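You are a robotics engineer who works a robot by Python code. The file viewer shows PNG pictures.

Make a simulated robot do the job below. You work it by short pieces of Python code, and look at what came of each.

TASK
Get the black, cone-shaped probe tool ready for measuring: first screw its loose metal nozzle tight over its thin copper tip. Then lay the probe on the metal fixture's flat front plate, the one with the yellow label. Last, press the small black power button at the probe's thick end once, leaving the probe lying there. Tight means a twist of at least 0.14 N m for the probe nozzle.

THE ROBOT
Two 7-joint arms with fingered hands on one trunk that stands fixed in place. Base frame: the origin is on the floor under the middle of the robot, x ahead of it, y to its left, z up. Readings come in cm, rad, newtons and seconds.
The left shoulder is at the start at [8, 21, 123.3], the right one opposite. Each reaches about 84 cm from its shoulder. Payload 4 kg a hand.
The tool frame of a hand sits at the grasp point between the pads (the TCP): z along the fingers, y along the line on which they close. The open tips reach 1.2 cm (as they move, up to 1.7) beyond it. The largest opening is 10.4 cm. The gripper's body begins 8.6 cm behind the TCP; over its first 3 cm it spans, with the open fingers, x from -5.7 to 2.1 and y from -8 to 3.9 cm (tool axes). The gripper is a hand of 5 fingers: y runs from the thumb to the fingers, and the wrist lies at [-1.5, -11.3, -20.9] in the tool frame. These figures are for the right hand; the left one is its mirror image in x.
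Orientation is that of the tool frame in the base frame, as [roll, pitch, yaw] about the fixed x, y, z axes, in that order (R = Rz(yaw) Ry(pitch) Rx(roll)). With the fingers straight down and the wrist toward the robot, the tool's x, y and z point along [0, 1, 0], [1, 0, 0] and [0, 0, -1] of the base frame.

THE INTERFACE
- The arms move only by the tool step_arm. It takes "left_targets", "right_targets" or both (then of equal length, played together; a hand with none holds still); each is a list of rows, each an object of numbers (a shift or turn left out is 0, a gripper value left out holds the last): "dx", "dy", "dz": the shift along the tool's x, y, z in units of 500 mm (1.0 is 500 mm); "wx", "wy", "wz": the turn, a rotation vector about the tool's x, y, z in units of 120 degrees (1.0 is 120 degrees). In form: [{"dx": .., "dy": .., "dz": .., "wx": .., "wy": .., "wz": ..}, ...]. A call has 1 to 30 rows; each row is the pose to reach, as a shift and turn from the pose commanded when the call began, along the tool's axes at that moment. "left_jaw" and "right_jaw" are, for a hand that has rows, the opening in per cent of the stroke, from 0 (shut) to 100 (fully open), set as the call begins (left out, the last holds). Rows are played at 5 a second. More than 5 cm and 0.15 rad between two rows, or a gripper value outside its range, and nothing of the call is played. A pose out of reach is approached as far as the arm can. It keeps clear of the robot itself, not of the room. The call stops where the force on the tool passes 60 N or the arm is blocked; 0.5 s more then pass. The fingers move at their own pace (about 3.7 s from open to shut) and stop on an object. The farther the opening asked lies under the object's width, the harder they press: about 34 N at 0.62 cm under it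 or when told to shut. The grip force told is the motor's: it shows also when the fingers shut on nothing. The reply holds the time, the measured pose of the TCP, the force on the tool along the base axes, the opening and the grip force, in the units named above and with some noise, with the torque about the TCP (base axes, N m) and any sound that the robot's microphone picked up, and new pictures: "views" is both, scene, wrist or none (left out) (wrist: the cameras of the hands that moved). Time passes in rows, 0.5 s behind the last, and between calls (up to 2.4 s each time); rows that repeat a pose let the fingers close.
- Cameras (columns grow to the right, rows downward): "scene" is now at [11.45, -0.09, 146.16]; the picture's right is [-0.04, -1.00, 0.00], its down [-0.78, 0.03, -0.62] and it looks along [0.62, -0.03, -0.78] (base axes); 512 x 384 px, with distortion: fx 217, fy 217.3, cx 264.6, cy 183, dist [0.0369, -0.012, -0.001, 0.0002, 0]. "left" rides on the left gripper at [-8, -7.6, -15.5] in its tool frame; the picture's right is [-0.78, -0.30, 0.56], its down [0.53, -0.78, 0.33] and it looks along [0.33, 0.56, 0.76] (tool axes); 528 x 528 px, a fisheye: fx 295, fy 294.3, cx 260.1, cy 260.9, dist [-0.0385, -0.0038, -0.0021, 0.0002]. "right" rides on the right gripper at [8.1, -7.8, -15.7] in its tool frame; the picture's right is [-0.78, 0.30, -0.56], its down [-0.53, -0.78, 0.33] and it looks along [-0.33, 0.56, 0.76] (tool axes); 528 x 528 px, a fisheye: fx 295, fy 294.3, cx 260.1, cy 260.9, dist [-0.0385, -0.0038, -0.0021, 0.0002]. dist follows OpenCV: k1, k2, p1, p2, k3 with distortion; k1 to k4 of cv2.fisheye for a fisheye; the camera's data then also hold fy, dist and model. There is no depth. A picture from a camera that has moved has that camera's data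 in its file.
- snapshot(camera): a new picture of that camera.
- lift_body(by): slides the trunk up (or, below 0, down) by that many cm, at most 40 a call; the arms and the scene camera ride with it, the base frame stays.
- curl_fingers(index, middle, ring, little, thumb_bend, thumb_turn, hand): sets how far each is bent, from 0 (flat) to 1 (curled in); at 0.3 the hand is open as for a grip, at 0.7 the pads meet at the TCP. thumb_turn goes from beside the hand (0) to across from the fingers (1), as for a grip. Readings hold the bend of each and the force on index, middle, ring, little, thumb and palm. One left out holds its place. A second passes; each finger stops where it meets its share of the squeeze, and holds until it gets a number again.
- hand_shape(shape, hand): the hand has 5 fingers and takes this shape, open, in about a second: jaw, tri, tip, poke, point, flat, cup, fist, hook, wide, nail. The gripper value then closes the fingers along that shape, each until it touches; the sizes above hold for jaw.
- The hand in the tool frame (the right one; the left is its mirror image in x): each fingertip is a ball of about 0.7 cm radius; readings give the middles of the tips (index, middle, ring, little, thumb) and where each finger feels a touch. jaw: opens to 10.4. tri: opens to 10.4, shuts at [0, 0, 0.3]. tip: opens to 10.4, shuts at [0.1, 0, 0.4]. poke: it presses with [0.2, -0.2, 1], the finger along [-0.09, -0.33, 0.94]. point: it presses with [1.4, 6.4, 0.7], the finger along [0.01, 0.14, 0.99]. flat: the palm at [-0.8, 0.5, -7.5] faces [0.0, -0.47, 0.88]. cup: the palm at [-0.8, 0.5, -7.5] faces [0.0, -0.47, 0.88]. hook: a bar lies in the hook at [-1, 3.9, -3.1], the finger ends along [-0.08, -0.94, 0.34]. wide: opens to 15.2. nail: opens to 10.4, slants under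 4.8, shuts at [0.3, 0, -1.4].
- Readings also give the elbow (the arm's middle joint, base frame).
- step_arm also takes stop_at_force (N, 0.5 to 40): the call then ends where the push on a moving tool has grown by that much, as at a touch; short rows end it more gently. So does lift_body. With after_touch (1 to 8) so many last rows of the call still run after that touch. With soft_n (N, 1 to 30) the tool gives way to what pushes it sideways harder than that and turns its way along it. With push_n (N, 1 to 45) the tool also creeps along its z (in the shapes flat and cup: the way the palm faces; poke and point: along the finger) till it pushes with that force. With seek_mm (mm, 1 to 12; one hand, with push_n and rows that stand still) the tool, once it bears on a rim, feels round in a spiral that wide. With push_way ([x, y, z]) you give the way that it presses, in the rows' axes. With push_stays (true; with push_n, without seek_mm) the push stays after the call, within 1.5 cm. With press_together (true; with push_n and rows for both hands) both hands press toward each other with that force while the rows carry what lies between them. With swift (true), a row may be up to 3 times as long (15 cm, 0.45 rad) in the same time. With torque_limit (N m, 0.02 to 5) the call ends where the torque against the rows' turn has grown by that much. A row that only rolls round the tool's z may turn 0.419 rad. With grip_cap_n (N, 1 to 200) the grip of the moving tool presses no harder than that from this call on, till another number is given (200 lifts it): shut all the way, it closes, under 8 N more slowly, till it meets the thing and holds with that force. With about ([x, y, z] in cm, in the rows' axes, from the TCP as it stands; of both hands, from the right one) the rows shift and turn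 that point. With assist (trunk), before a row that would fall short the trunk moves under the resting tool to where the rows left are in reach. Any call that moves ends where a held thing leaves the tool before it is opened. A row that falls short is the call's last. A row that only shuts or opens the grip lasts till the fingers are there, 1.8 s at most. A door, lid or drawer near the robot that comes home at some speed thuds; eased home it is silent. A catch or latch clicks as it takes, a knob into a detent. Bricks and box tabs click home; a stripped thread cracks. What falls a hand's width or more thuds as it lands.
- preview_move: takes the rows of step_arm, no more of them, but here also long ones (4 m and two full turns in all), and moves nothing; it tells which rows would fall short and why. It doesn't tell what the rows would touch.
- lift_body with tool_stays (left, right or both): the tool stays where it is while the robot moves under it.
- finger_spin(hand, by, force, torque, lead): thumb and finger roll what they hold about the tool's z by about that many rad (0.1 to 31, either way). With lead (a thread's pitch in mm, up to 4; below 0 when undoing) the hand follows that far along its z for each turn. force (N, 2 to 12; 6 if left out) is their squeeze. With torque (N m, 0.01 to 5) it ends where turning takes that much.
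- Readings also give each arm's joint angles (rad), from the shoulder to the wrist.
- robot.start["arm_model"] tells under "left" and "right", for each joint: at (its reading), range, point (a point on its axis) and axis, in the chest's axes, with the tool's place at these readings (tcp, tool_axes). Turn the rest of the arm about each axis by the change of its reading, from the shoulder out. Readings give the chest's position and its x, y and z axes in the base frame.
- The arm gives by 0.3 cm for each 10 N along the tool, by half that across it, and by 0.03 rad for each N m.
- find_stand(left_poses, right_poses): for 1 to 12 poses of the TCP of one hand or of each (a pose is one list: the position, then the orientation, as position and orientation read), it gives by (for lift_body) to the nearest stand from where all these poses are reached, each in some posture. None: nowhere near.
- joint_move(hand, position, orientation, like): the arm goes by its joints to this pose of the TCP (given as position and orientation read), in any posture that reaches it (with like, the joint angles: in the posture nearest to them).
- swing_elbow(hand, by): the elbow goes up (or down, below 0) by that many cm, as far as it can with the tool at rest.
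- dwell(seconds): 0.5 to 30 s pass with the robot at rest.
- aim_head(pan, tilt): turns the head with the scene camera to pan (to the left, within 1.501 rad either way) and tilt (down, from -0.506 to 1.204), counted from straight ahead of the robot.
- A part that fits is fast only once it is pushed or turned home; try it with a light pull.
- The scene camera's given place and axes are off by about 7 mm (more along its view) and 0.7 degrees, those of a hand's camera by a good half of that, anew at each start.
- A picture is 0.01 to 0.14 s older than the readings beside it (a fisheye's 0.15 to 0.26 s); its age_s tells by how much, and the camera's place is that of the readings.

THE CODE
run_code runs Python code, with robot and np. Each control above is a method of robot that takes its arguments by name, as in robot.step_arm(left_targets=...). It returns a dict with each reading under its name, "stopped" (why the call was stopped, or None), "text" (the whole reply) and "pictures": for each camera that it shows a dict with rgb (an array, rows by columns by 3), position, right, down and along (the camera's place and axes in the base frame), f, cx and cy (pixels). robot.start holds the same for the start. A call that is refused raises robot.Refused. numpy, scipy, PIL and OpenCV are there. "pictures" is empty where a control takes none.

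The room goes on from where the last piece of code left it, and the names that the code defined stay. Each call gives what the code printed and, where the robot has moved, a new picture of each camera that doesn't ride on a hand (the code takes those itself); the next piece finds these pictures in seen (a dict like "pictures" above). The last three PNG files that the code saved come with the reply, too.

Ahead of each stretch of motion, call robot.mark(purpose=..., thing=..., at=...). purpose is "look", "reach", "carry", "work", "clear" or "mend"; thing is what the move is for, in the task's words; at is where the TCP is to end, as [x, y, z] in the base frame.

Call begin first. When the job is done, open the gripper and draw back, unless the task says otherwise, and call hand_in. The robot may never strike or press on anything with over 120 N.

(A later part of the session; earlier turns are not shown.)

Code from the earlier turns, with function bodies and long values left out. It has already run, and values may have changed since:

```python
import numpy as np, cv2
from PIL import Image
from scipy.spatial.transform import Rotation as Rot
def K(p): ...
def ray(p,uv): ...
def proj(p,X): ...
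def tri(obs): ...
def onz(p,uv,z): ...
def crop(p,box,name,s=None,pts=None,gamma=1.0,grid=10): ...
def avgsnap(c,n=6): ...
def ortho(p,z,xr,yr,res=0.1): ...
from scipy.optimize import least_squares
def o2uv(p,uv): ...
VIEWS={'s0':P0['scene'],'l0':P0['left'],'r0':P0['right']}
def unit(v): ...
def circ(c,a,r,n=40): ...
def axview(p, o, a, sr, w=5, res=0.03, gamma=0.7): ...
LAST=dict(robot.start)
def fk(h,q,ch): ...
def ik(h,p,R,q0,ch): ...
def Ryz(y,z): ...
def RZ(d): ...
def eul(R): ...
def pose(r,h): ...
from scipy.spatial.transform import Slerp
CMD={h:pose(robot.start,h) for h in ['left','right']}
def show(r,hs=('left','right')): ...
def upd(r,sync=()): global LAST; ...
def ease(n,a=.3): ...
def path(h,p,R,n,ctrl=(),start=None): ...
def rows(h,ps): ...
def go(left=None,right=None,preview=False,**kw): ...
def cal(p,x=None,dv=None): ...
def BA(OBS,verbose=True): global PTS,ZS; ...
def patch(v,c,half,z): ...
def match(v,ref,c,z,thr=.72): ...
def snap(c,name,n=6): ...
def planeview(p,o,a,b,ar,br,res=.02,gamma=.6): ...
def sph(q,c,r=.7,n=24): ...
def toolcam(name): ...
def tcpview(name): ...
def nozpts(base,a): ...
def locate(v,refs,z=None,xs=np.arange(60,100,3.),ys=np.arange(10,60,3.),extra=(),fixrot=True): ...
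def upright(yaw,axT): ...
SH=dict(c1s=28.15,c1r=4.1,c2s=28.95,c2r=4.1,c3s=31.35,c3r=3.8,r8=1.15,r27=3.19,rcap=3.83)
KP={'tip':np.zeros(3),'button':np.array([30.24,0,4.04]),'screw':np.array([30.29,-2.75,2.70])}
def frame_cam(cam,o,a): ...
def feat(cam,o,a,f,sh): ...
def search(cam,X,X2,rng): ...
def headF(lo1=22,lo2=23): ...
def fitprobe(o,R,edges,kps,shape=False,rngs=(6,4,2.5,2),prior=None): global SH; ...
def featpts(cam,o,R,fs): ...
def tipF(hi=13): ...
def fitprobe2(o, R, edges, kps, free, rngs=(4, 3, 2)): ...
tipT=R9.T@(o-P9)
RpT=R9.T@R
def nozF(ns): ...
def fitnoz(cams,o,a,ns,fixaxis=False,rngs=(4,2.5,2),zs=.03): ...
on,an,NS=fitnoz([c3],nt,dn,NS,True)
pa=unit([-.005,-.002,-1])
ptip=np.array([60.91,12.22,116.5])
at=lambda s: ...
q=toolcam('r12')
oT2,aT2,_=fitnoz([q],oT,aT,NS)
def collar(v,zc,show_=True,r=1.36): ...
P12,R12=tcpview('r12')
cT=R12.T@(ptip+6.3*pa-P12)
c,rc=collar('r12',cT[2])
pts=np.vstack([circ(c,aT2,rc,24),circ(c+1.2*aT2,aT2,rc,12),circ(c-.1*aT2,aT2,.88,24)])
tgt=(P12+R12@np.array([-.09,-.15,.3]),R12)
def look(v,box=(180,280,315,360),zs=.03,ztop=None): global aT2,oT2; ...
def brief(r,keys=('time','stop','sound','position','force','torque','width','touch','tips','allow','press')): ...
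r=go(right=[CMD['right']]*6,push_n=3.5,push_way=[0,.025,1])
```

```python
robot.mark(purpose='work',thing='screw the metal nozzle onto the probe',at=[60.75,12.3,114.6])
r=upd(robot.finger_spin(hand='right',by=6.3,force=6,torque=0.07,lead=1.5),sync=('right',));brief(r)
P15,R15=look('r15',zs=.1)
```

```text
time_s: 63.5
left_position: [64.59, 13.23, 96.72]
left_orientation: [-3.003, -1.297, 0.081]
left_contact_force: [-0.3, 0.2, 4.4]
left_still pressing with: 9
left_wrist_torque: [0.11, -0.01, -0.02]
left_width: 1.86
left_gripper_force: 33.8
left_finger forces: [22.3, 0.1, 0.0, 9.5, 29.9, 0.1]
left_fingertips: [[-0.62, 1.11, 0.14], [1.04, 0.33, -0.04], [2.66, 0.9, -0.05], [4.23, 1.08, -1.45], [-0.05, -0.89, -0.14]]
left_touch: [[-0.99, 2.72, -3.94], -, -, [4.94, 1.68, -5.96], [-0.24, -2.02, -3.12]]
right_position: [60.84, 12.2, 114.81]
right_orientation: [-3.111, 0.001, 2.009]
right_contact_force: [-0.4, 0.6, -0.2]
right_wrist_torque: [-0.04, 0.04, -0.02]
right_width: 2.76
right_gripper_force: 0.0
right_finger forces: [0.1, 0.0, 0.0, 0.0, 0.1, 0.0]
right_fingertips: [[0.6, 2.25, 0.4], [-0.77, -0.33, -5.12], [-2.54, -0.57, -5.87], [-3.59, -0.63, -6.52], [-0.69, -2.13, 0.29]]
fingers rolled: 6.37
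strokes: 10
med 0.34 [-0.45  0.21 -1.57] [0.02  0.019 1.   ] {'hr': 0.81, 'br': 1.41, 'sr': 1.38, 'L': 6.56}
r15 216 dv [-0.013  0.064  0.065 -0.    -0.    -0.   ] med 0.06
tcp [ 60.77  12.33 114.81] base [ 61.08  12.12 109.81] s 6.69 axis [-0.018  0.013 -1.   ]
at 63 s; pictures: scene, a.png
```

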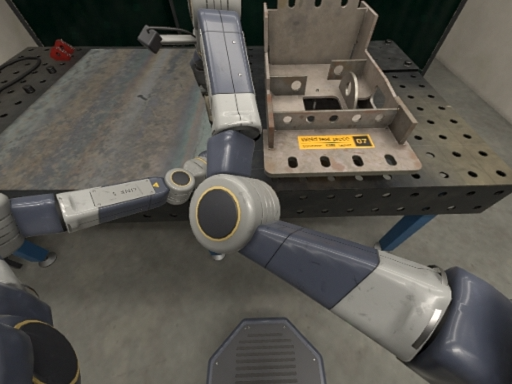

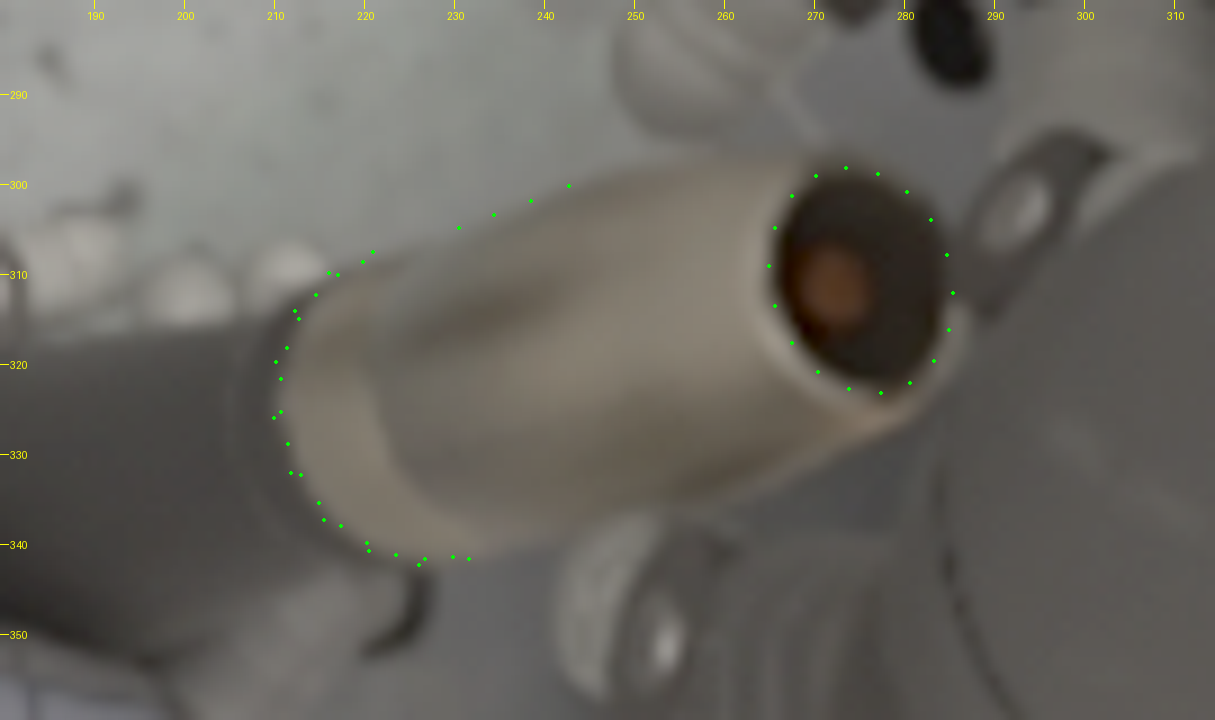

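```python
r=upd(robot.finger_spin(hand='right',by=6.3,force=6,torque=0.07,lead=1.5),sync=('right',));brief(r)
P16,R16=look('r16',zs=.03,ztop=-1.8)
```

```text
time_s: 68.5
left_position: [64.65, 13.3, 96.61]
left_orientation: [-2.986, -1.293, 0.064]
left_contact_force: [0.7, -0.7, 2.9]
left_mean force: [0.35, 0.52, 3.89]
left_still pressing with: 9
left_wrist_torque: [0.24, 0.04, 0.02]
left_width: 1.91
left_gripper_force: 34.5
left_finger forces: [20.0, 0.1, 0.1, 9.3, 27.8, 0.0]
left_fingertips: [[-0.62, 1.11, 0.14], [1.04, 0.33, -0.04], [2.66, 0.9, -0.05], [4.17, 0.93, -1.41], [-0.12, -0.86, -0.09]]
left_touch: [[-1.01, 2.66, -4.09], -, -, [4.87, 1.72, -6.05], [-0.13, -1.94, -3.13]]
right_position: [60.82, 12.22, 114.82]
right_orientation: [-3.111, 0.001, 2.009]
right_contact_force: [-0.6, -0.7, 0.0]
right_mean force: [-0.68, -0.32, 0.02]
right_wrist_torque: [-0.04, 0.01, 0.0]
right_width: 3.19
right_gripper_force: 0.0
right_finger forces: [0.0, 0.1, 0.1, 0.0, 0.0, 0.1]
right_fingertips: [[0.02, 2.38, 0.41], [-0.8, -0.41, -5.0], [-2.47, -0.67, -5.82], [-3.7, -0.79, -6.51], [0.0, -2.29, 0.32]]
fingers rolled: 0.628
strokes: 1
stopped: the twist at the wrist rose to the torque asked for
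med 0.34 [-0.22  0.19 -1.79] [0.006 0.025 1.   ] {'hr': 0.81, 'br': 1.41, 'sr': 1.38, 'L': 6.56}
r16 216 dv [-0.005 -0.002  0.012 -0.    -0.    -0.   ] med 0.06
tcp [ 60.76  12.28 114.76] base [ 61.02  12.21 109.98] s 6.52 axis [-0.007  0.003 -1.   ]
at 68 s; pictures: scene, a.png
```

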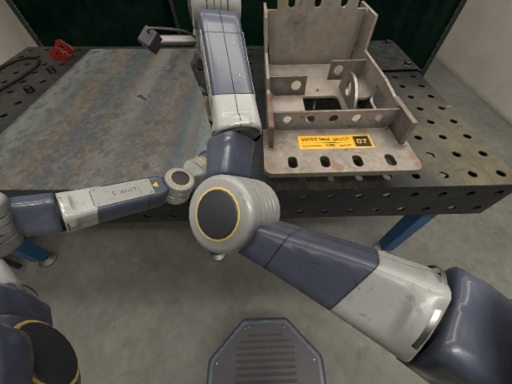

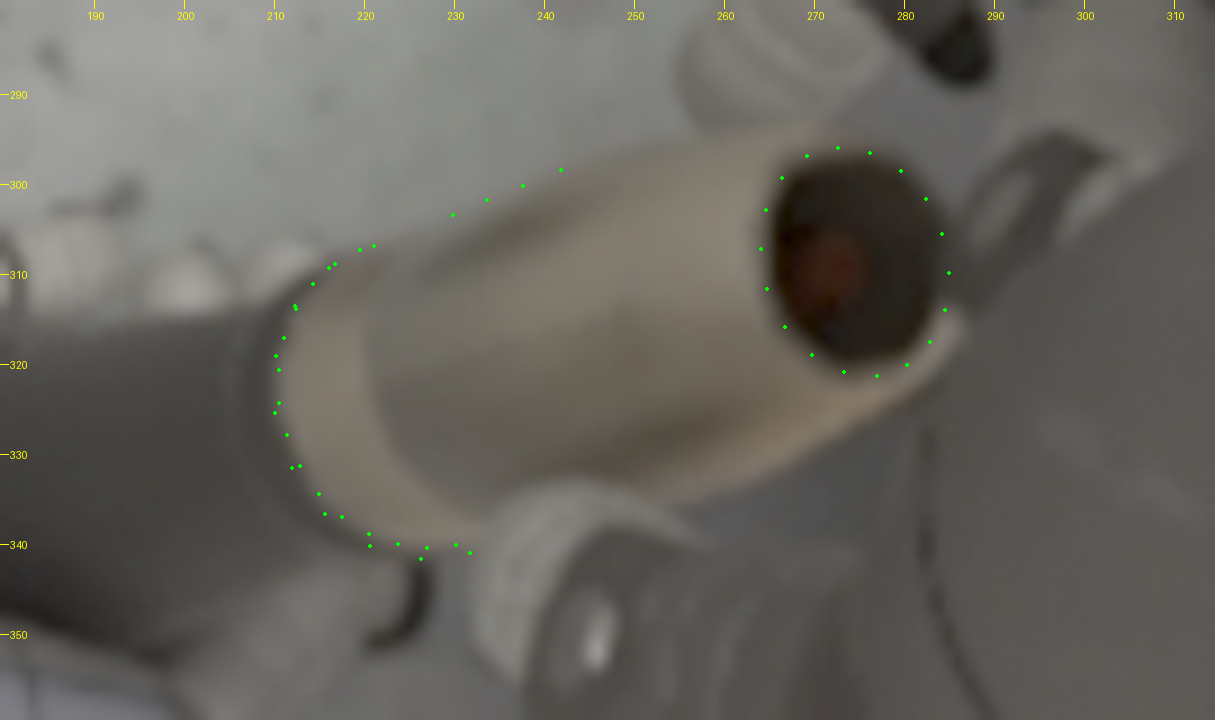

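```python
robot.mark(purpose='work',thing='tighten the metal nozzle',at=[60.8,12.25,114.8])
snap('left','l16')
r=upd(robot.finger_spin(hand='right',by=3.2,force=12,torque=0.19,lead=1.5),sync=('right',));brief(r)
P17,R17=look('r17',zs=.03,ztop=-1.8)
snap('left','l17')
Image.fromarray(np.hstack([VIEWS[v]['rgb'][110:350,260:480] for v in ['l11','l16','l17']])).resize((1320,480),Image.BICUBIC).save('b.png')
```

```text
time_s: 115.6
left_position: [64.6, 13.29, 96.58]
left_orientation: [-2.999, -1.288, 0.078]
left_contact_force: [1.1, 0.5, 3.9]
left_mean force: [0.06, 0.24, 3.39]
left_still pressing with: 9
left_wrist_torque: [0.16, 0.11, 0.02]
left_width: 1.84
left_gripper_force: 33.7
left_finger forces: [20.2, 0.1, 0.0, 8.6, 28.2, 0.0]
left_fingertips: [[-0.6, 1.16, 0.16], [1.04, 0.33, -0.04], [2.66, 0.9, -0.05], [4.2, 0.99, -1.4], [0.09, -0.94, -0.07]]
left_touch: [[-1.01, 2.64, -4.17], -, -, [4.94, 1.63, -5.99], [-0.18, -2.01, -3.16]]
right_position: [60.79, 12.27, 114.47]
right_orientation: [-3.118, 0.014, 1.627]
right_contact_force: [-1.6, -0.4, 4.3]
right_mean force: [-0.63, -0.33, 1.84]
right_wrist_torque: [0.0, -0.06, -0.02]
right_width: 3.81
right_gripper_force: 0.0
right_finger forces: [0.1, 4.0, 0.0, 0.1, 0.1, 0.1]
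right_fingertips: [[0.09, 2.45, 0.39], [-0.91, -0.43, -5.02], [-2.47, -0.68, -5.66], [-3.57, -0.87, -6.46], [-0.12, -2.59, 0.2]]
right_touch: [-, [-0.84, 0.41, -2.48], -, -, -]
fingers rolled: 3.211
strokes: 6
med 0.31 [-0.51  0.25 -1.8 ] [0.027 0.005 1.   ] {'hr': 0.81, 'br': 1.41, 'sr': 1.38, 'L': 6.56}
r17 190 dv [ 0.046 -0.014  0.012 -0.     0.001  0.001] med 0.08
tcp [ 60.79  12.39 114.33] base [ 60.99  12.02 109.57] s 6.93 axis [-0.019  0.014 -1.   ]
at 116 s; pictures: scene, a.png, b.png
```

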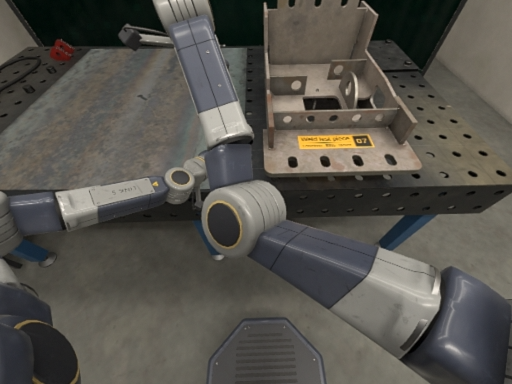

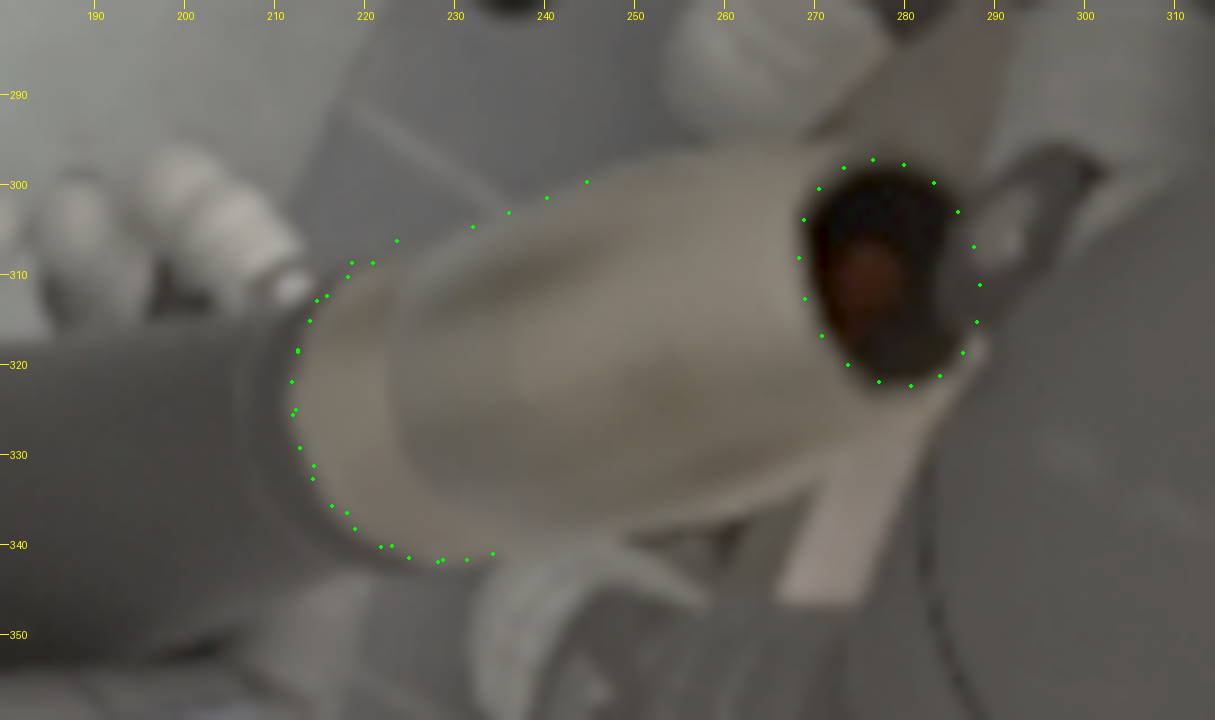

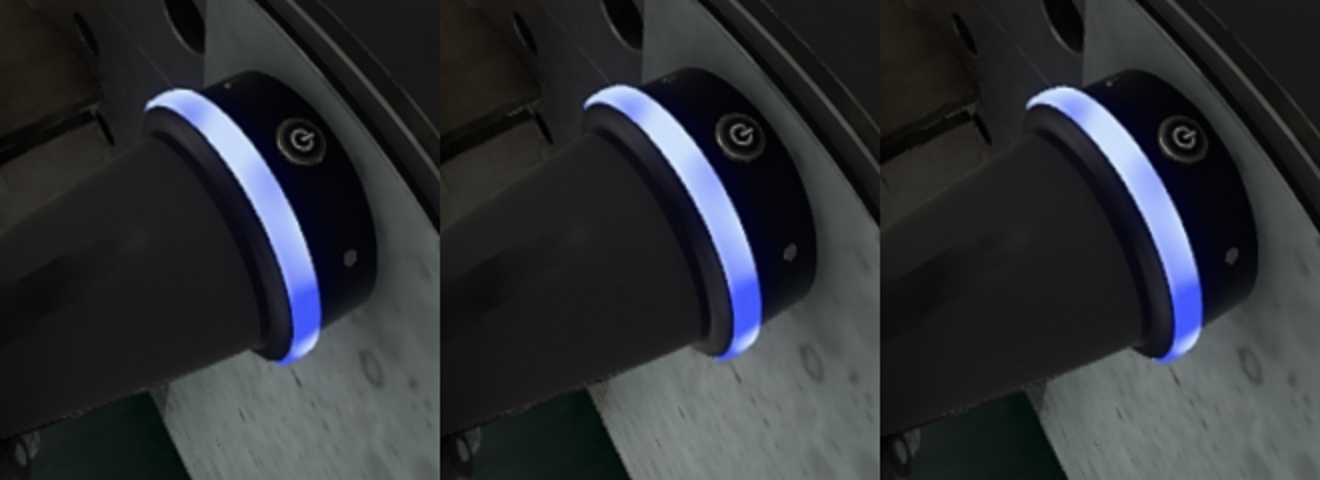

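```python
a,b=tcpview('r17'),pose(LAST,'right');CMD['right']=((a[0]+b[0])/2,b[1])
p,Rh=CMD['right']
r=go(right=[(p+Rh@np.array([-.1,0,0]),Rh)]*5,right_jaw=0,grip_cap_n=30);brief(r)
def turn(total,n,**kw):
    p,Rh=CMD['right']
    return go(right=[(p,Rot.from_rotvec(pa*total*(i+1)/n).as_matrix()@Rh) for i in range(n)],**kw)
snap('right','r18');crop(VIEWS['r18'],(180,280,315,360),'a.png',gamma=.55,s=9)
if LAST['right_finger forces'][0]>10 and LAST['right_width']>1.5:
    r=turn(.7,14,torque_limit=.18);brief(r)
    snap('right','r19');crop(VIEWS['r19'],(180,280,315,360),'b.png',gamma=.55,s=9)
```

```text
right err [ 0.07 -0.15  0.11] [-0.     0.002 -0.   ]
time_s: 117.7
left_position: [64.6, 13.23, 96.66]
left_orientation: [-3.005, -1.289, 0.082]
left_contact_force: [-0.2, 0.2, 3.1]
left_mean force: [-0.1, 0.54, 3.68]
left_still pressing with: 9
left_wrist_torque: [0.18, 0.08, -0.02]
left_width: 1.83
left_gripper_force: 33.9
left_finger forces: [20.5, 0.0, 0.0, 8.1, 28.1, 0.0]
left_fingertips: [[-0.6, 1.16, 0.16], [1.04, 0.33, -0.04], [2.66, 0.9, -0.05], [4.18, 0.89, -1.41], [0.09, -0.94, -0.07]]
left_touch: [[-1.01, 2.66, -4.07], -, -, [4.84, 1.66, -6.11], [-0.22, -2.02, -3.1]]
right_position: [60.87, 12.08, 114.51]
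right_orientation: [-3.116, 0.014, 1.627]
right_contact_force: [0.3, -1.2, 0.7]
right_mean force: [-0.06, -0.43, 0.39]
right_wrist_torque: [-0.02, 0.0, -0.02]
right_width: 2.19
right_gripper_force: 12.9
right_finger forces: [12.3, 0.1, 0.1, 0.1, 11.9, 0.0]
right_fingertips: [[0.12, 1.55, 0.46], [-0.86, -0.48, -5.61], [-2.54, -0.65, -6.46], [-3.63, -0.69, -6.88], [-0.02, -2.09, 0.2]]
right_touch: [[0.07, 1.15, 0.37], -, -, -, [0.0, -1.61, 0.22]]
right joints allow a turn about the tool's z of: [0.698, -1.396]
right err [ 0.03 -0.    0.21] [ 0.001 -0.003  0.371]
time_s: 119.8
left_position: [64.66, 13.2, 96.7]
left_orientation: [-2.984, -1.291, 0.053]
left_contact_force: [-1.2, 0.6, 3.6]
left_still pressing with: 9
left_wrist_torque: [0.21, 0.13, -0.22]
left_width: 1.83
left_gripper_force: 34.1
left_finger forces: [20.1, 0.0, 0.0, 8.8, 29.5, 0.0]
left_fingertips: [[-0.6, 1.16, 0.16], [1.04, 0.33, -0.04], [2.66, 0.9, -0.05], [4.32, 0.84, -1.43], [0.09, -0.94, -0.07]]
left_touch: [[-0.97, 2.66, -4.03], -, -, [4.88, 1.73, -5.98], [-0.15, -2.03, -3.23]]
right_position: [60.83, 12.23, 114.61]
right_orientation: [-3.123, 0.015, 1.298]
right_contact_force: [1.6, -1.0, -0.3]
right_wrist_torque: [0.01, -0.06, 0.22]
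right_width: 1.81
right_gripper_force: 30.3
right_finger forces: [30.0, 0.0, 0.1, 0.0, 29.1, 0.0]
right_fingertips: [[0.12, 1.36, 0.29], [-0.8, -0.28, -5.94], [-2.55, -0.44, -6.62], [-3.67, -0.58, -6.99], [-0.56, -2.02, 0.33]]
right_touch: [[-0.02, 1.08, 0.35], -, -, -, [-0.44, -1.51, 0.19]]
right joints allow a turn about the tool's z of: [0.349, -1.745]
stopped in row 8 (right hand): the torque grew by the amount asked; the commanded pose is now the measured one
at 120 s; pictures: scene, a.png, b.png
```

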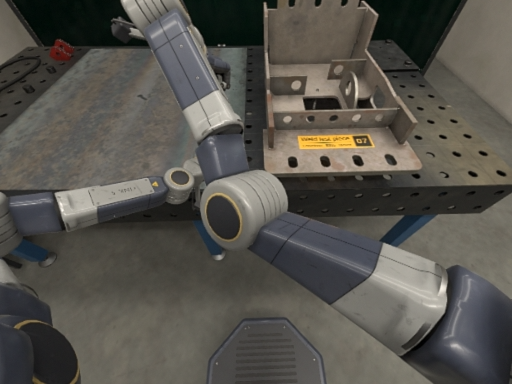

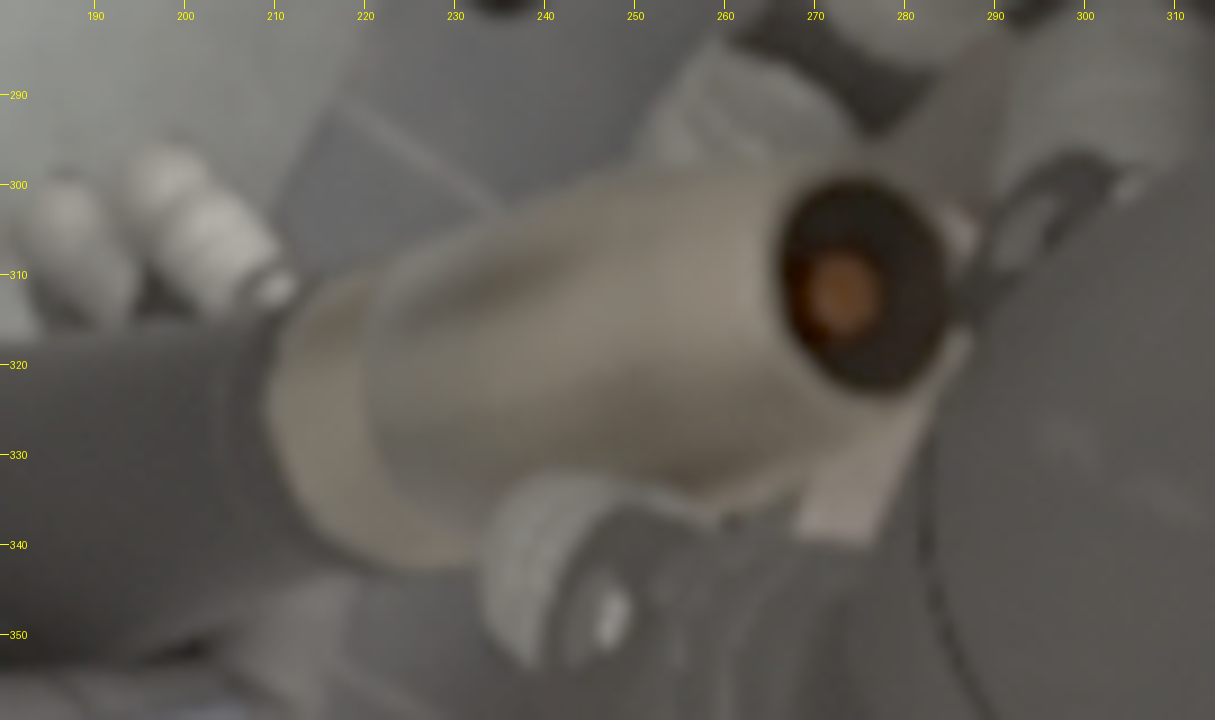

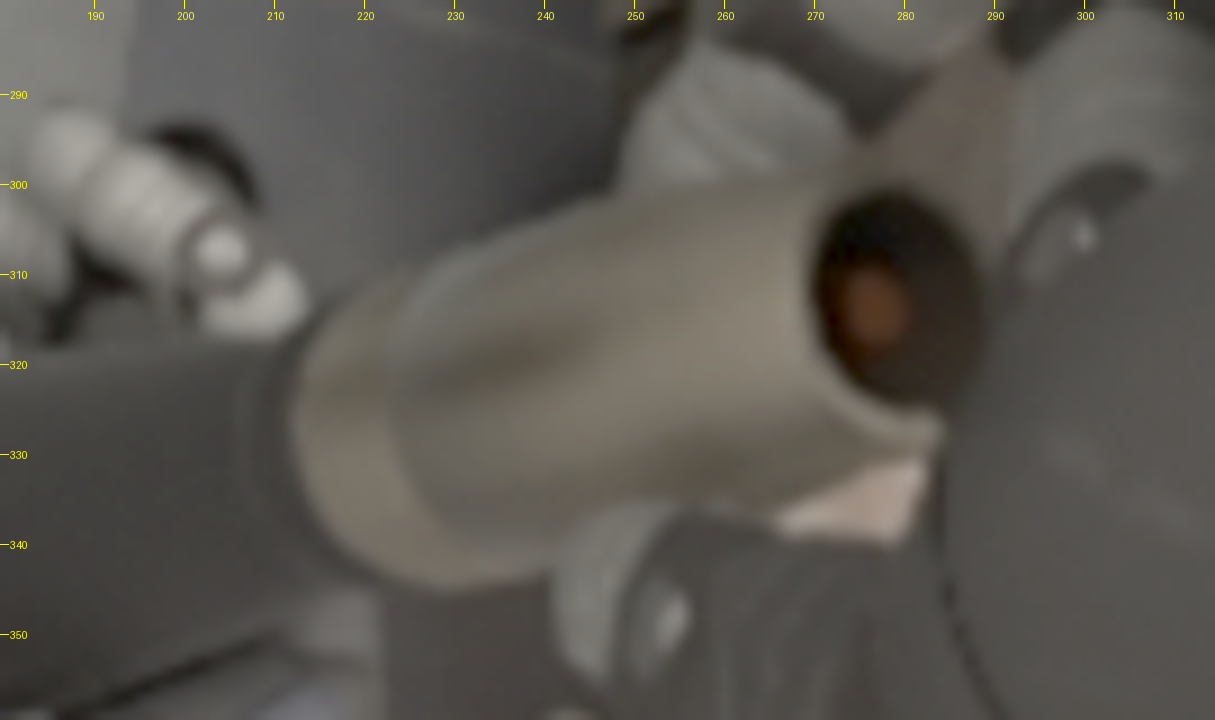

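```python
p,Rh=CMD['right']
Rd=Ryz(RZ(10)@[1,0,0],[0,0,-1])
Rr=[CMD['right']]*2+path('right',[57,-10,122],Rd,12,ctrl=[p+[0,0,9],[60,8,123]])
pv=go(None,Rr,preview=True);print(pv);assert 'every row' in pv
print([x[0].round(1).tolist() for x in Rr[:8]])
robot.mark(purpose='clear',thing='metal nozzle',at=[57,-10,122])
r=go(right=Rr,right_jaw=55);brief(r)
for c,n in [('scene','s20'),('left','l20'),('right','r20')]: snap(c,n,10)
u=proj(cal(VIEWS['r20']),ptip+5*pa)[0].astype(int);crop(VIEWS['r20'],(u[0]-50,u[1]-50,u[0]+50,u[1]+50),'a.png',gamma=.6)
u=proj(cal(VIEWS['s20']),ptip+5*pa)[0].astype(int);crop(VIEWS['s20'],(u[0]-30,u[1]-30,u[0]+30,u[1]+30),'b.png',gamma=.6)
crop(VIEWS['l20'],(200,110,480,350),'c.png',gamma=.6,s=4,grid=20)
```

```text
every row is in reach
right fingertips at the last pose, as now bent (base frame): [[58.2, -9.7, 121.5], [56.7, -10.8, 127.7], [56.8, -12.5, 128.4], [56.8, -13.8, 128.8], [55.0, -10.9, 121.6]]
[[60.8, 12.2, 114.6], [60.8, 12.2, 114.6], [60.8, 12.2, 115.0], [60.8, 12.2, 116.3], [60.8, 11.9, 118.0], [60.6, 11.2, 119.9], [60.4, 9.9, 121.2], [60.0, 7.9, 122.1]]
right err [-0.16 -0.24 -0.15] [ 0.007 -0.003 -0.001]
time_s: 124.1
left_position: [64.71, 13.24, 96.7]
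left_orientation: [-2.999, -1.288, 0.076]
left_contact_force: [-0.6, -0.2, 3.3]
left_still pressing with: 9
left_wrist_torque: [0.22, 0.09, -0.01]
left_width: 1.84
left_gripper_force: 33.8
left_finger forces: [20.2, 0.0, 0.0, 7.7, 27.6, 0.0]
left_fingertips: [[-0.6, 1.16, 0.16], [1.04, 0.33, -0.04], [2.66, 0.9, -0.05], [4.19, 0.79, -1.38], [0.09, -0.94, -0.07]]
left_touch: [[-1.03, 2.68, -4.07], -, -, [4.96, 1.7, -6.16], [-0.2, -1.97, -3.09]]
right_position: [56.84, -10.24, 121.85]
right_orientation: [3.138, -0.006, 1.744]
right_contact_force: [-0.3, 0.5, 0.2]
right_wrist_torque: [-0.02, 0.02, -0.01]
right_width: 5.74
right_gripper_force: 0.1
right_finger forces: [0.1, 0.0, 0.0, 0.1, 0.0, 0.0]
right_fingertips: [[-0.03, 3.6, 0.32], [-0.82, -0.29, -4.68], [-2.5, -0.76, -5.58], [-3.67, -0.77, -6.16], [-0.03, -3.7, 0.26]]
right joints allow a turn about the tool's z of: [1.745, -1.047]
at 124 s; pictures: scene, a.png, b.png, c.png
```

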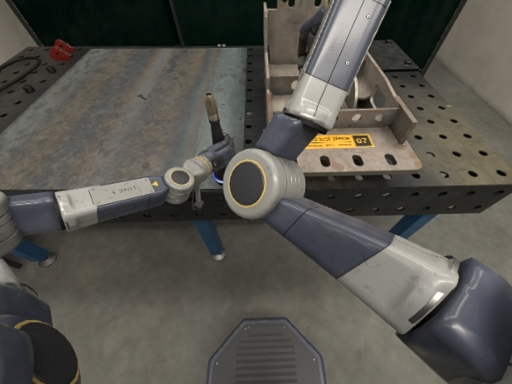

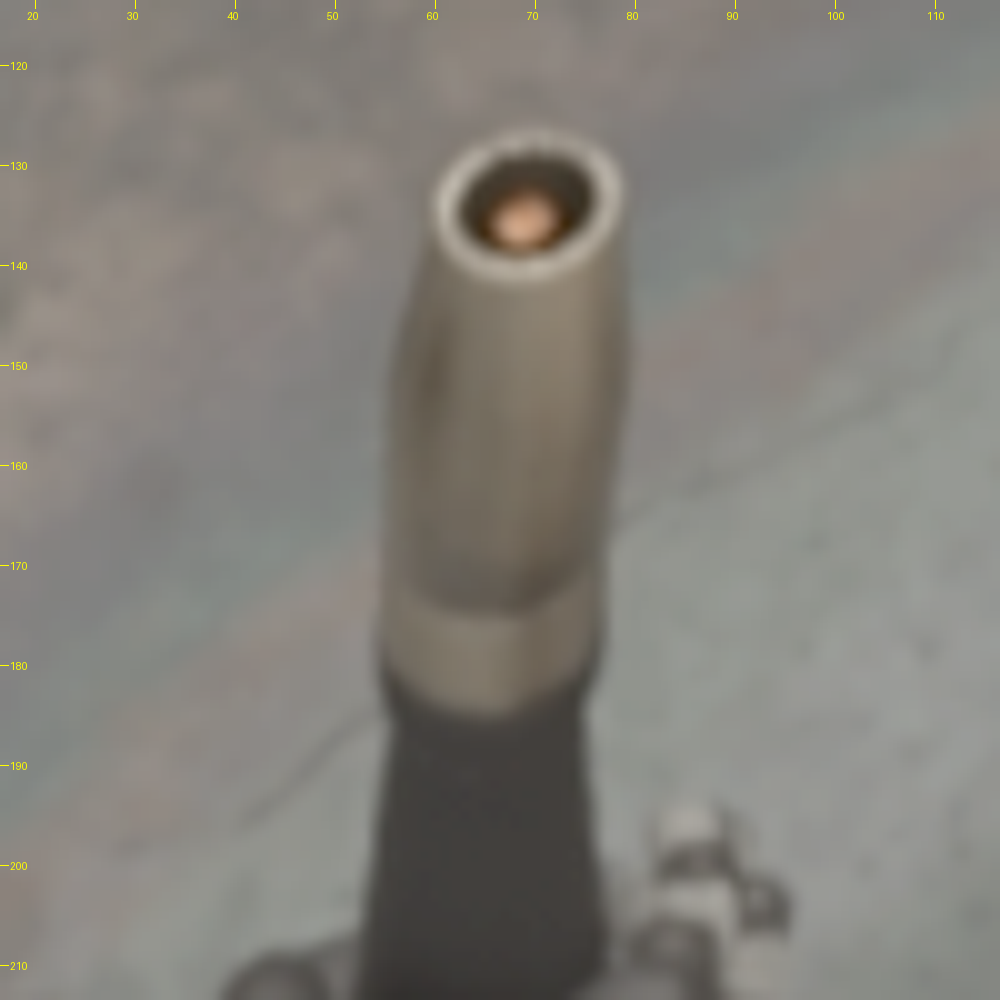

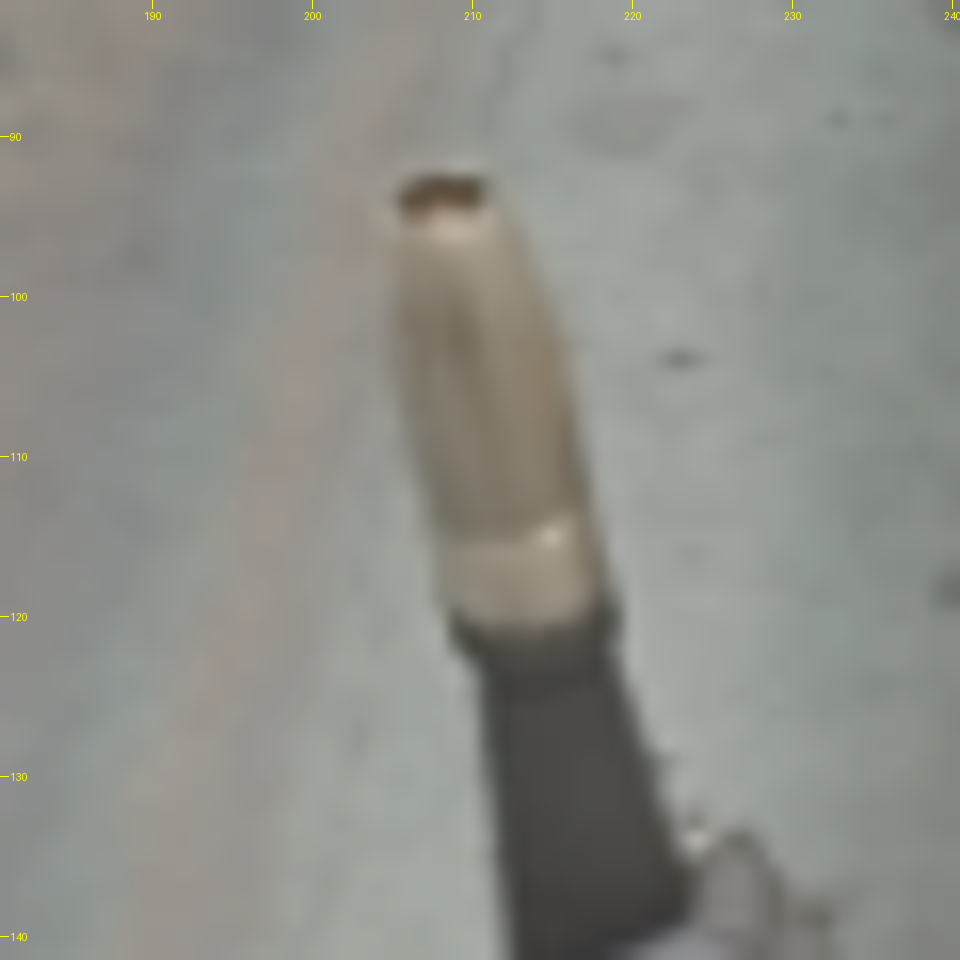

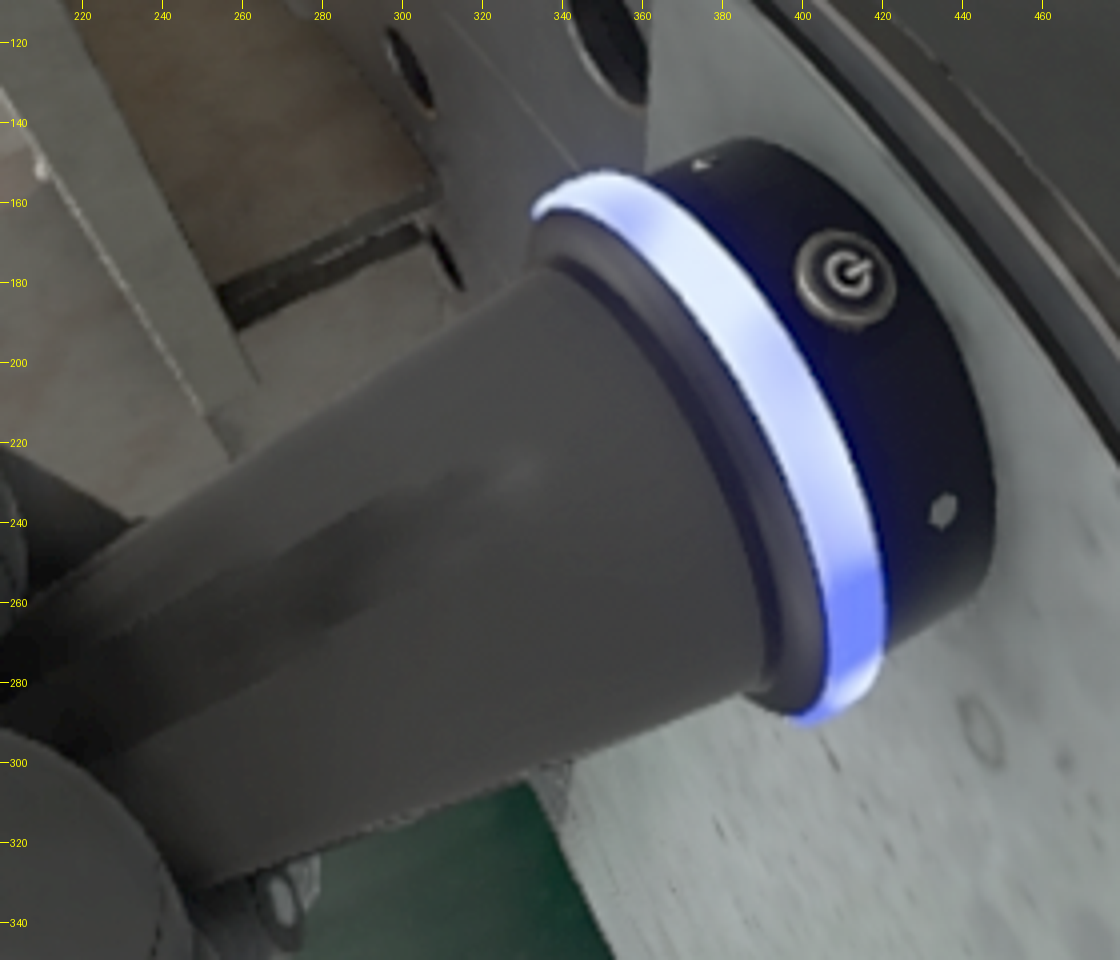

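```python
locate('r20',['r9']);locate('s20',['s0'],xs=np.arange(75,115,4.),ys=np.arange(25,70,4.))
p,Rh=tcpview('l20')
coneF=lambda hi:[('l','cone',np.arange(8.5,hi,.3),sg) for sg in(-1,1)]
o,R,cs,D=fitprobe2(p+Rh@tipT,Rh@RpT,[('l20',headF(22,24)),('r20',coneF(12)),('s20',coneF(12))],[('l20','button',(411.5,177.6),.5),('l20','screw',(435.2,237.2),.5),('r20',(-.25,0,0),(69.3,134),.5),('s20',(-.25,0,0),(208.2,94.1),.5)],{'l20':.15,'r20':.05,'s20':.1})
print(p,'tool in probe frame\n',(R.T@Rh).round(3))
def grasp_rel(al,rho):
    al=np.radians(al);return Rot.from_euler('x',rho,degrees=True).as_matrix()@Ryz([0,1,0],[np.sin(al),0,-np.cos(al)])
ZP=94.66
def lying(tipxy,yaw):
    sl=np.radians(7.6);a=RZ(yaw)@[0,-np.cos(sl),np.sin(sl)];b=RZ(yaw)@[1,0,0]
    return np.array([*tipxy,ZP+.5]),np.stack([a,b,np.cross(a,b)],1)
ch=np.array(LAST['chest position'])
for al,rho,txy,yaw in [(15,5,(64,-6),0),(17,5,(64,-6),0),(17,8,(64.5,-6.5),0),(16,10,(64.5,-6.5),0),(16,10,(65,-7),0)]:
    ol,Rl_=lying(txy,yaw);G=grasp_rel(al,rho);pp=ol+21.4*Rl_[:,0]
    qq,e=ik('left',pp,Rl_@G,np.array([-.54,1.4,-.86,.5,.64,-.86,1.08]),ch);J=fk('left',qq,ch)[2]
    print(al,rho,txy,pp.round(1),qq.round(2),round(e,2),np.linalg.norm(J[5]-J[1]).round(1),J[3].round(0))
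```

```text
r20 118 dv [ 0.122  0.101 -0.105  0.     0.    -0.006] med 0.11
s20 94 dv [-0.02  -0.004 -0.013 -0.    -0.     0.   ] med 0.06
med 0.2 kp [[0.1, 0.5], [-0.0, -0.8], [0.1, -0.3], [0.0, -0.1]] {'l20': array([-0.27,  0.05, -0.16]), 'r20': array([0.01, 0.01, 0.01]), 's20': array([ 0.02, -0.05,  0.01])}
tip [ 60.84  12.02 116.35] axis [-0.0025  0.0021 -1.    ] foot [60.77 12.09 84.95] btn dir [-0.998  0.063  0.003]
[64.5869971 13.1680561 96.5636184] tool in probe frame
 [[-0.961  0.038  0.274]
 [-0.04   0.961 -0.273]
 [-0.274 -0.273 -0.922]]
15 5 (64, -6) [ 64.  -27.2  98. ] [-0.59  1.34 -0.97  0.35  0.49 -0.83  1.19] 0.0 58.4 [ 33.   6. 115.]
17 5 (64, -6) [ 64.  -27.2  98. ] [-0.56  1.32 -0.97  0.4   0.49 -0.82  1.21] 0.0 58.0 [ 33.   7. 115.]
17 8 (64.5, -6.5) [ 64.5 -27.7  98. ] [-0.58  1.32 -0.99  0.37  0.43 -0.78  1.26] 0.0 58.2 [ 33.   7. 115.]
16 10 (64.5, -6.5) [ 64.5 -27.7  98. ] [-0.58  1.31 -1.02  0.39  0.38 -0.78  1.31] 0.0 58.1 [ 33.   7. 114.]
16 10 (65, -7) [ 65.  -28.2  98. ] [-0.63  1.34 -1.02  0.3   0.41 -0.74  1.28] 0.0 58.8 [ 33.   5. 115.]
at 124 s; pictures: none, as the robot has not moved
```

```python
G=grasp_rel(16,6);pgr=o+21.5*R[:,0]
robot.mark(purpose='mend',thing='regrip the probe, which slid into the palm, by the fingertips',at=[float(v) for v in pgr])
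CMD['left']=pose(LAST,'left')
r=go([CMD['left']],left_jaw=78);brief(r)
for c,n in [('scene','s21'),('left','l21'),('right','r21')]: snap(c,n)
crop(VIEWS['r21'],(0,110,140,350),'a.png',gamma=.6,grid=20)
crop(VIEWS['l21'],(170,110,480,420),'b.png',gamma=.6,s=3,grid=20)
```

```text
left err [-0.11  0.09 -0.11] [-0.003 -0.011  0.   ]
time_s: 125.8
left_position: [64.6, 13.33, 96.59]
left_orientation: [-3.012, -1.299, 0.089]
left_contact_force: [-0.2, 0.1, 0.1]
left_mean force: [0.19, -0.34, 1.7]
left_wrist_torque: [0.0, 0.02, 0.06]
left_width: 7.96
left_gripper_force: 0.1
left_finger forces: [0.1, 0.1, 0.0, 0.1, 0.0, 0.0]
left_fingertips: [[-0.59, 4.65, 0.45], [1.08, 4.75, 0.36], [2.79, 4.79, 0.02], [4.12, 4.87, -1.54], [-0.04, -4.81, 0.23]]
right_position: [56.85, -10.13, 121.83]
right_orientation: [3.139, -0.004, 1.742]
right_contact_force: [0.4, 0.3, -0.5]
right_mean force: [0.29, -0.02, -0.01]
right_wrist_torque: [0.0, -0.04, -0.01]
right_width: 5.74
right_gripper_force: 0.0
right_finger forces: [0.1, 0.0, 0.1, 0.0, 0.0, 0.1]
right_fingertips: [[-0.03, 3.6, 0.32], [-0.82, -0.29, -4.68], [-2.5, -0.76, -5.58], [-3.67, -0.77, -6.16], [-0.03, -3.7, 0.26]]
left joints allow a turn about the tool's z of: [0.873, -3.316]
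at 126 s; pictures: scene, a.png, b.png
```

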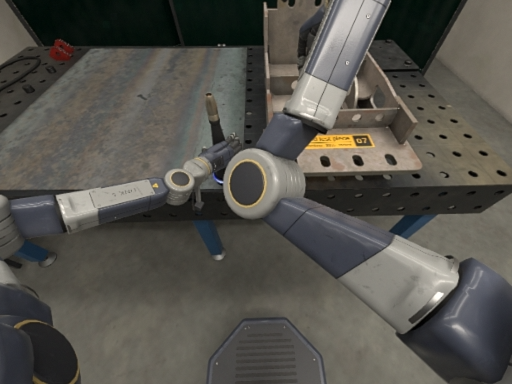

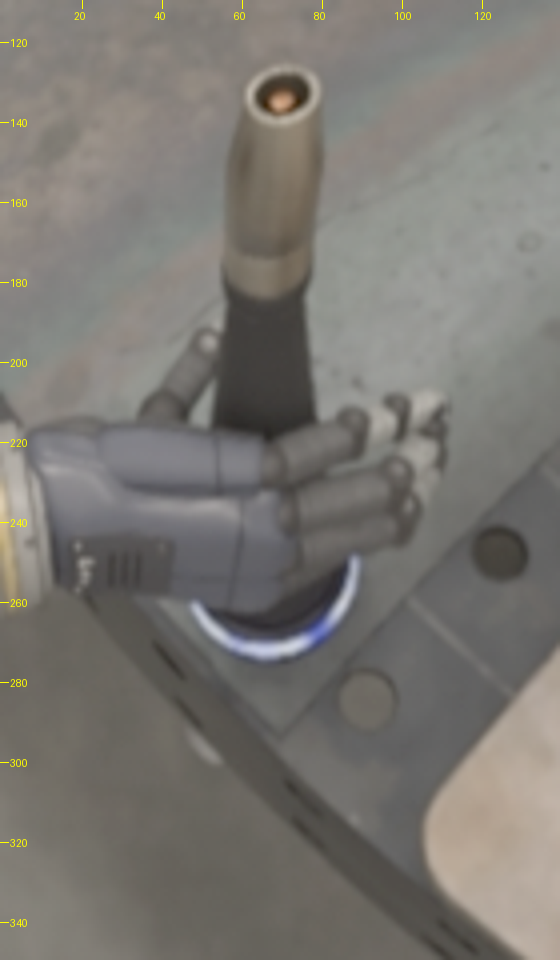

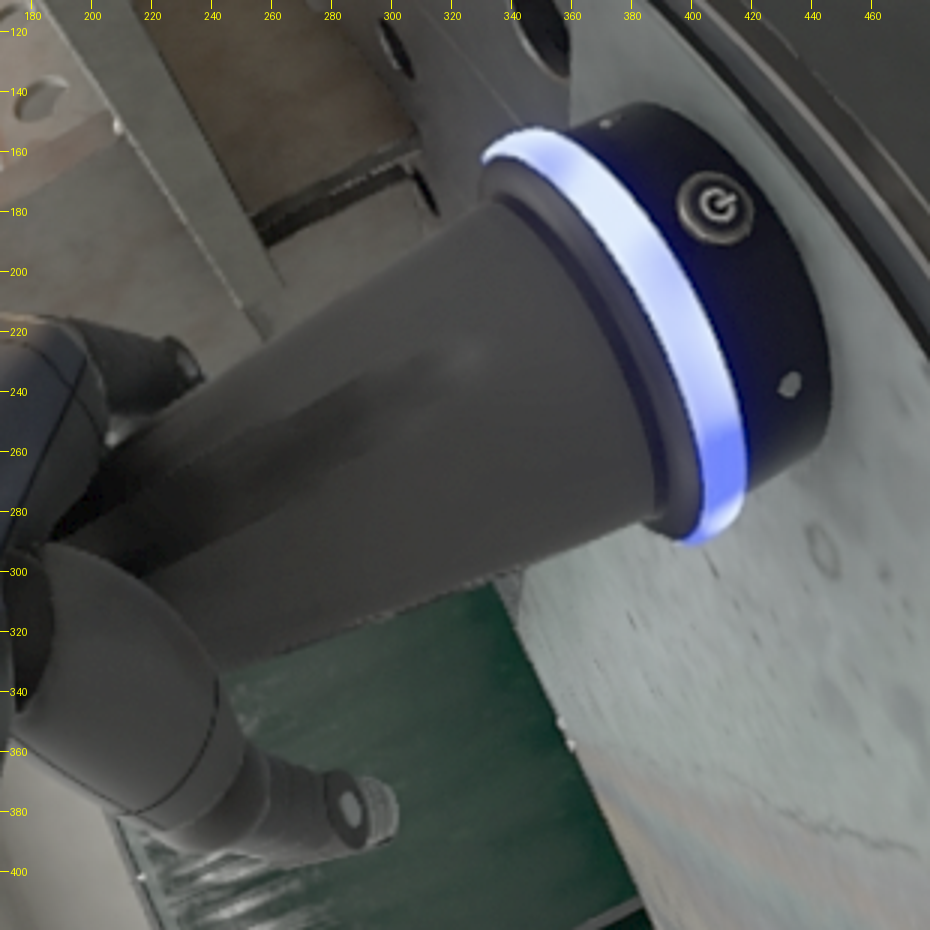

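```python
a,b=tcpview('l21'),pose(LAST,'left');CMD['left']=((a[0]+b[0])/2,b[1]);p,Rh=CMD['left']
pgr=o+21.5*R[:,0]+[.1,0,0]
c0=Rh.T@(pgr-p);print(c0)
sl=Slerp([0,1],Rot.from_matrix([Rh,R@G]))
L=[(pgr-sl(min(s,1)).as_matrix()@(c0*(1-s)),sl(min(s,1)).as_matrix()) for s in ease(7)]
pv=go(L,preview=True);print(pv);assert 'every row' in pv
r=go(L);brief(r)
for c,n in [('scene','s22'),('left','l22'),('right','r22')]: snap(c,n)
p,Rh=CMD['left']
def fit_inhand(v,oT_,RT_,btn=None,scr_=None,rngs=(7,5,3,2)):
    c=toolcam(v);k=[(c,n,uv,.5) for n,uv in [('button',btn),('screw',scr_)] if uv is not None]
    oT_,RT_=fitprobe(oT_,RT_,[(c,headF(23.5,23.5))],k,rngs=rngs)
    print('grip pt',(oT_+21.5*RT_[:,0]).round(2),'axis',RT_[:,0].round(3),'up',RT_[:,2].round(3))
    crop(VIEWS[v],(230,190,450,400),'a.png',gamma=.6,s=5,pts=np.vstack([featpts(c,oT_,RT_,headF(23.5,23.5)),proj(c,[oT_+RT_@KP['button'],oT_+RT_@KP['screw']])]))
    return oT_,RT_
tipT,RpT=fit_inhand('l22',Rh.T@(o-p),Rh.T@R)
crop(VIEWS['r22'],(0,110,140,350),'b.png',gamma=.6,grid=20)
```

```text
[-2.63345374  0.4199634  -3.31072794]
every row is in reach
left fingertips at the last pose, as now bent (base frame): [[60.4, 7.4, 94.1], [60.9, 7.3, 95.8], [61.0, 7.2, 97.5], [59.9, 7.3, 99.3], [62.1, 16.8, 94.7]]
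left err [0.11 0.02 0.13] [-0.003 -0.004 -0.003]
time_s: 128.3
left_position: [61.0, 12.09, 94.98]
left_orientation: [3.138, -1.293, -0.168]
left_contact_force: [-0.2, 0.0, -0.6]
left_wrist_torque: [0.0, -0.01, 0.01]
left_width: 7.98
left_gripper_force: 0.1
left_finger forces: [0.1, 0.0, 0.0, 0.0, 0.1, 0.1]
left_fingertips: [[-0.59, 4.65, 0.45], [1.07, 4.84, 0.36], [2.79, 4.79, 0.02], [4.12, 4.87, -1.54], [-0.04, -4.81, 0.23]]
right_position: [56.85, -10.15, 121.82]
right_orientation: [3.139, -0.004, 1.742]
right_contact_force: [-0.4, 0.1, 0.7]
right_wrist_torque: [-0.01, 0.03, -0.02]
right_width: 5.74
right_gripper_force: 0.1
right_finger forces: [0.0, 0.0, 0.0, 0.0, 0.0, 0.1]
right_fingertips: [[-0.03, 3.6, 0.32], [-0.82, -0.29, -4.68], [-2.5, -0.76, -5.58], [-3.67, -0.77, -6.16], [-0.03, -3.7, 0.26]]
left joints allow a turn about the tool's z of: [0.873, -4.363]
fit n 82 med 0.36 kp []
grip pt [ 0.2   0.09 -0.22] axis [-0.961  0.007  0.278] up [-0.276  0.105 -0.956]
at 128 s; pictures: scene, a.png, b.png
```

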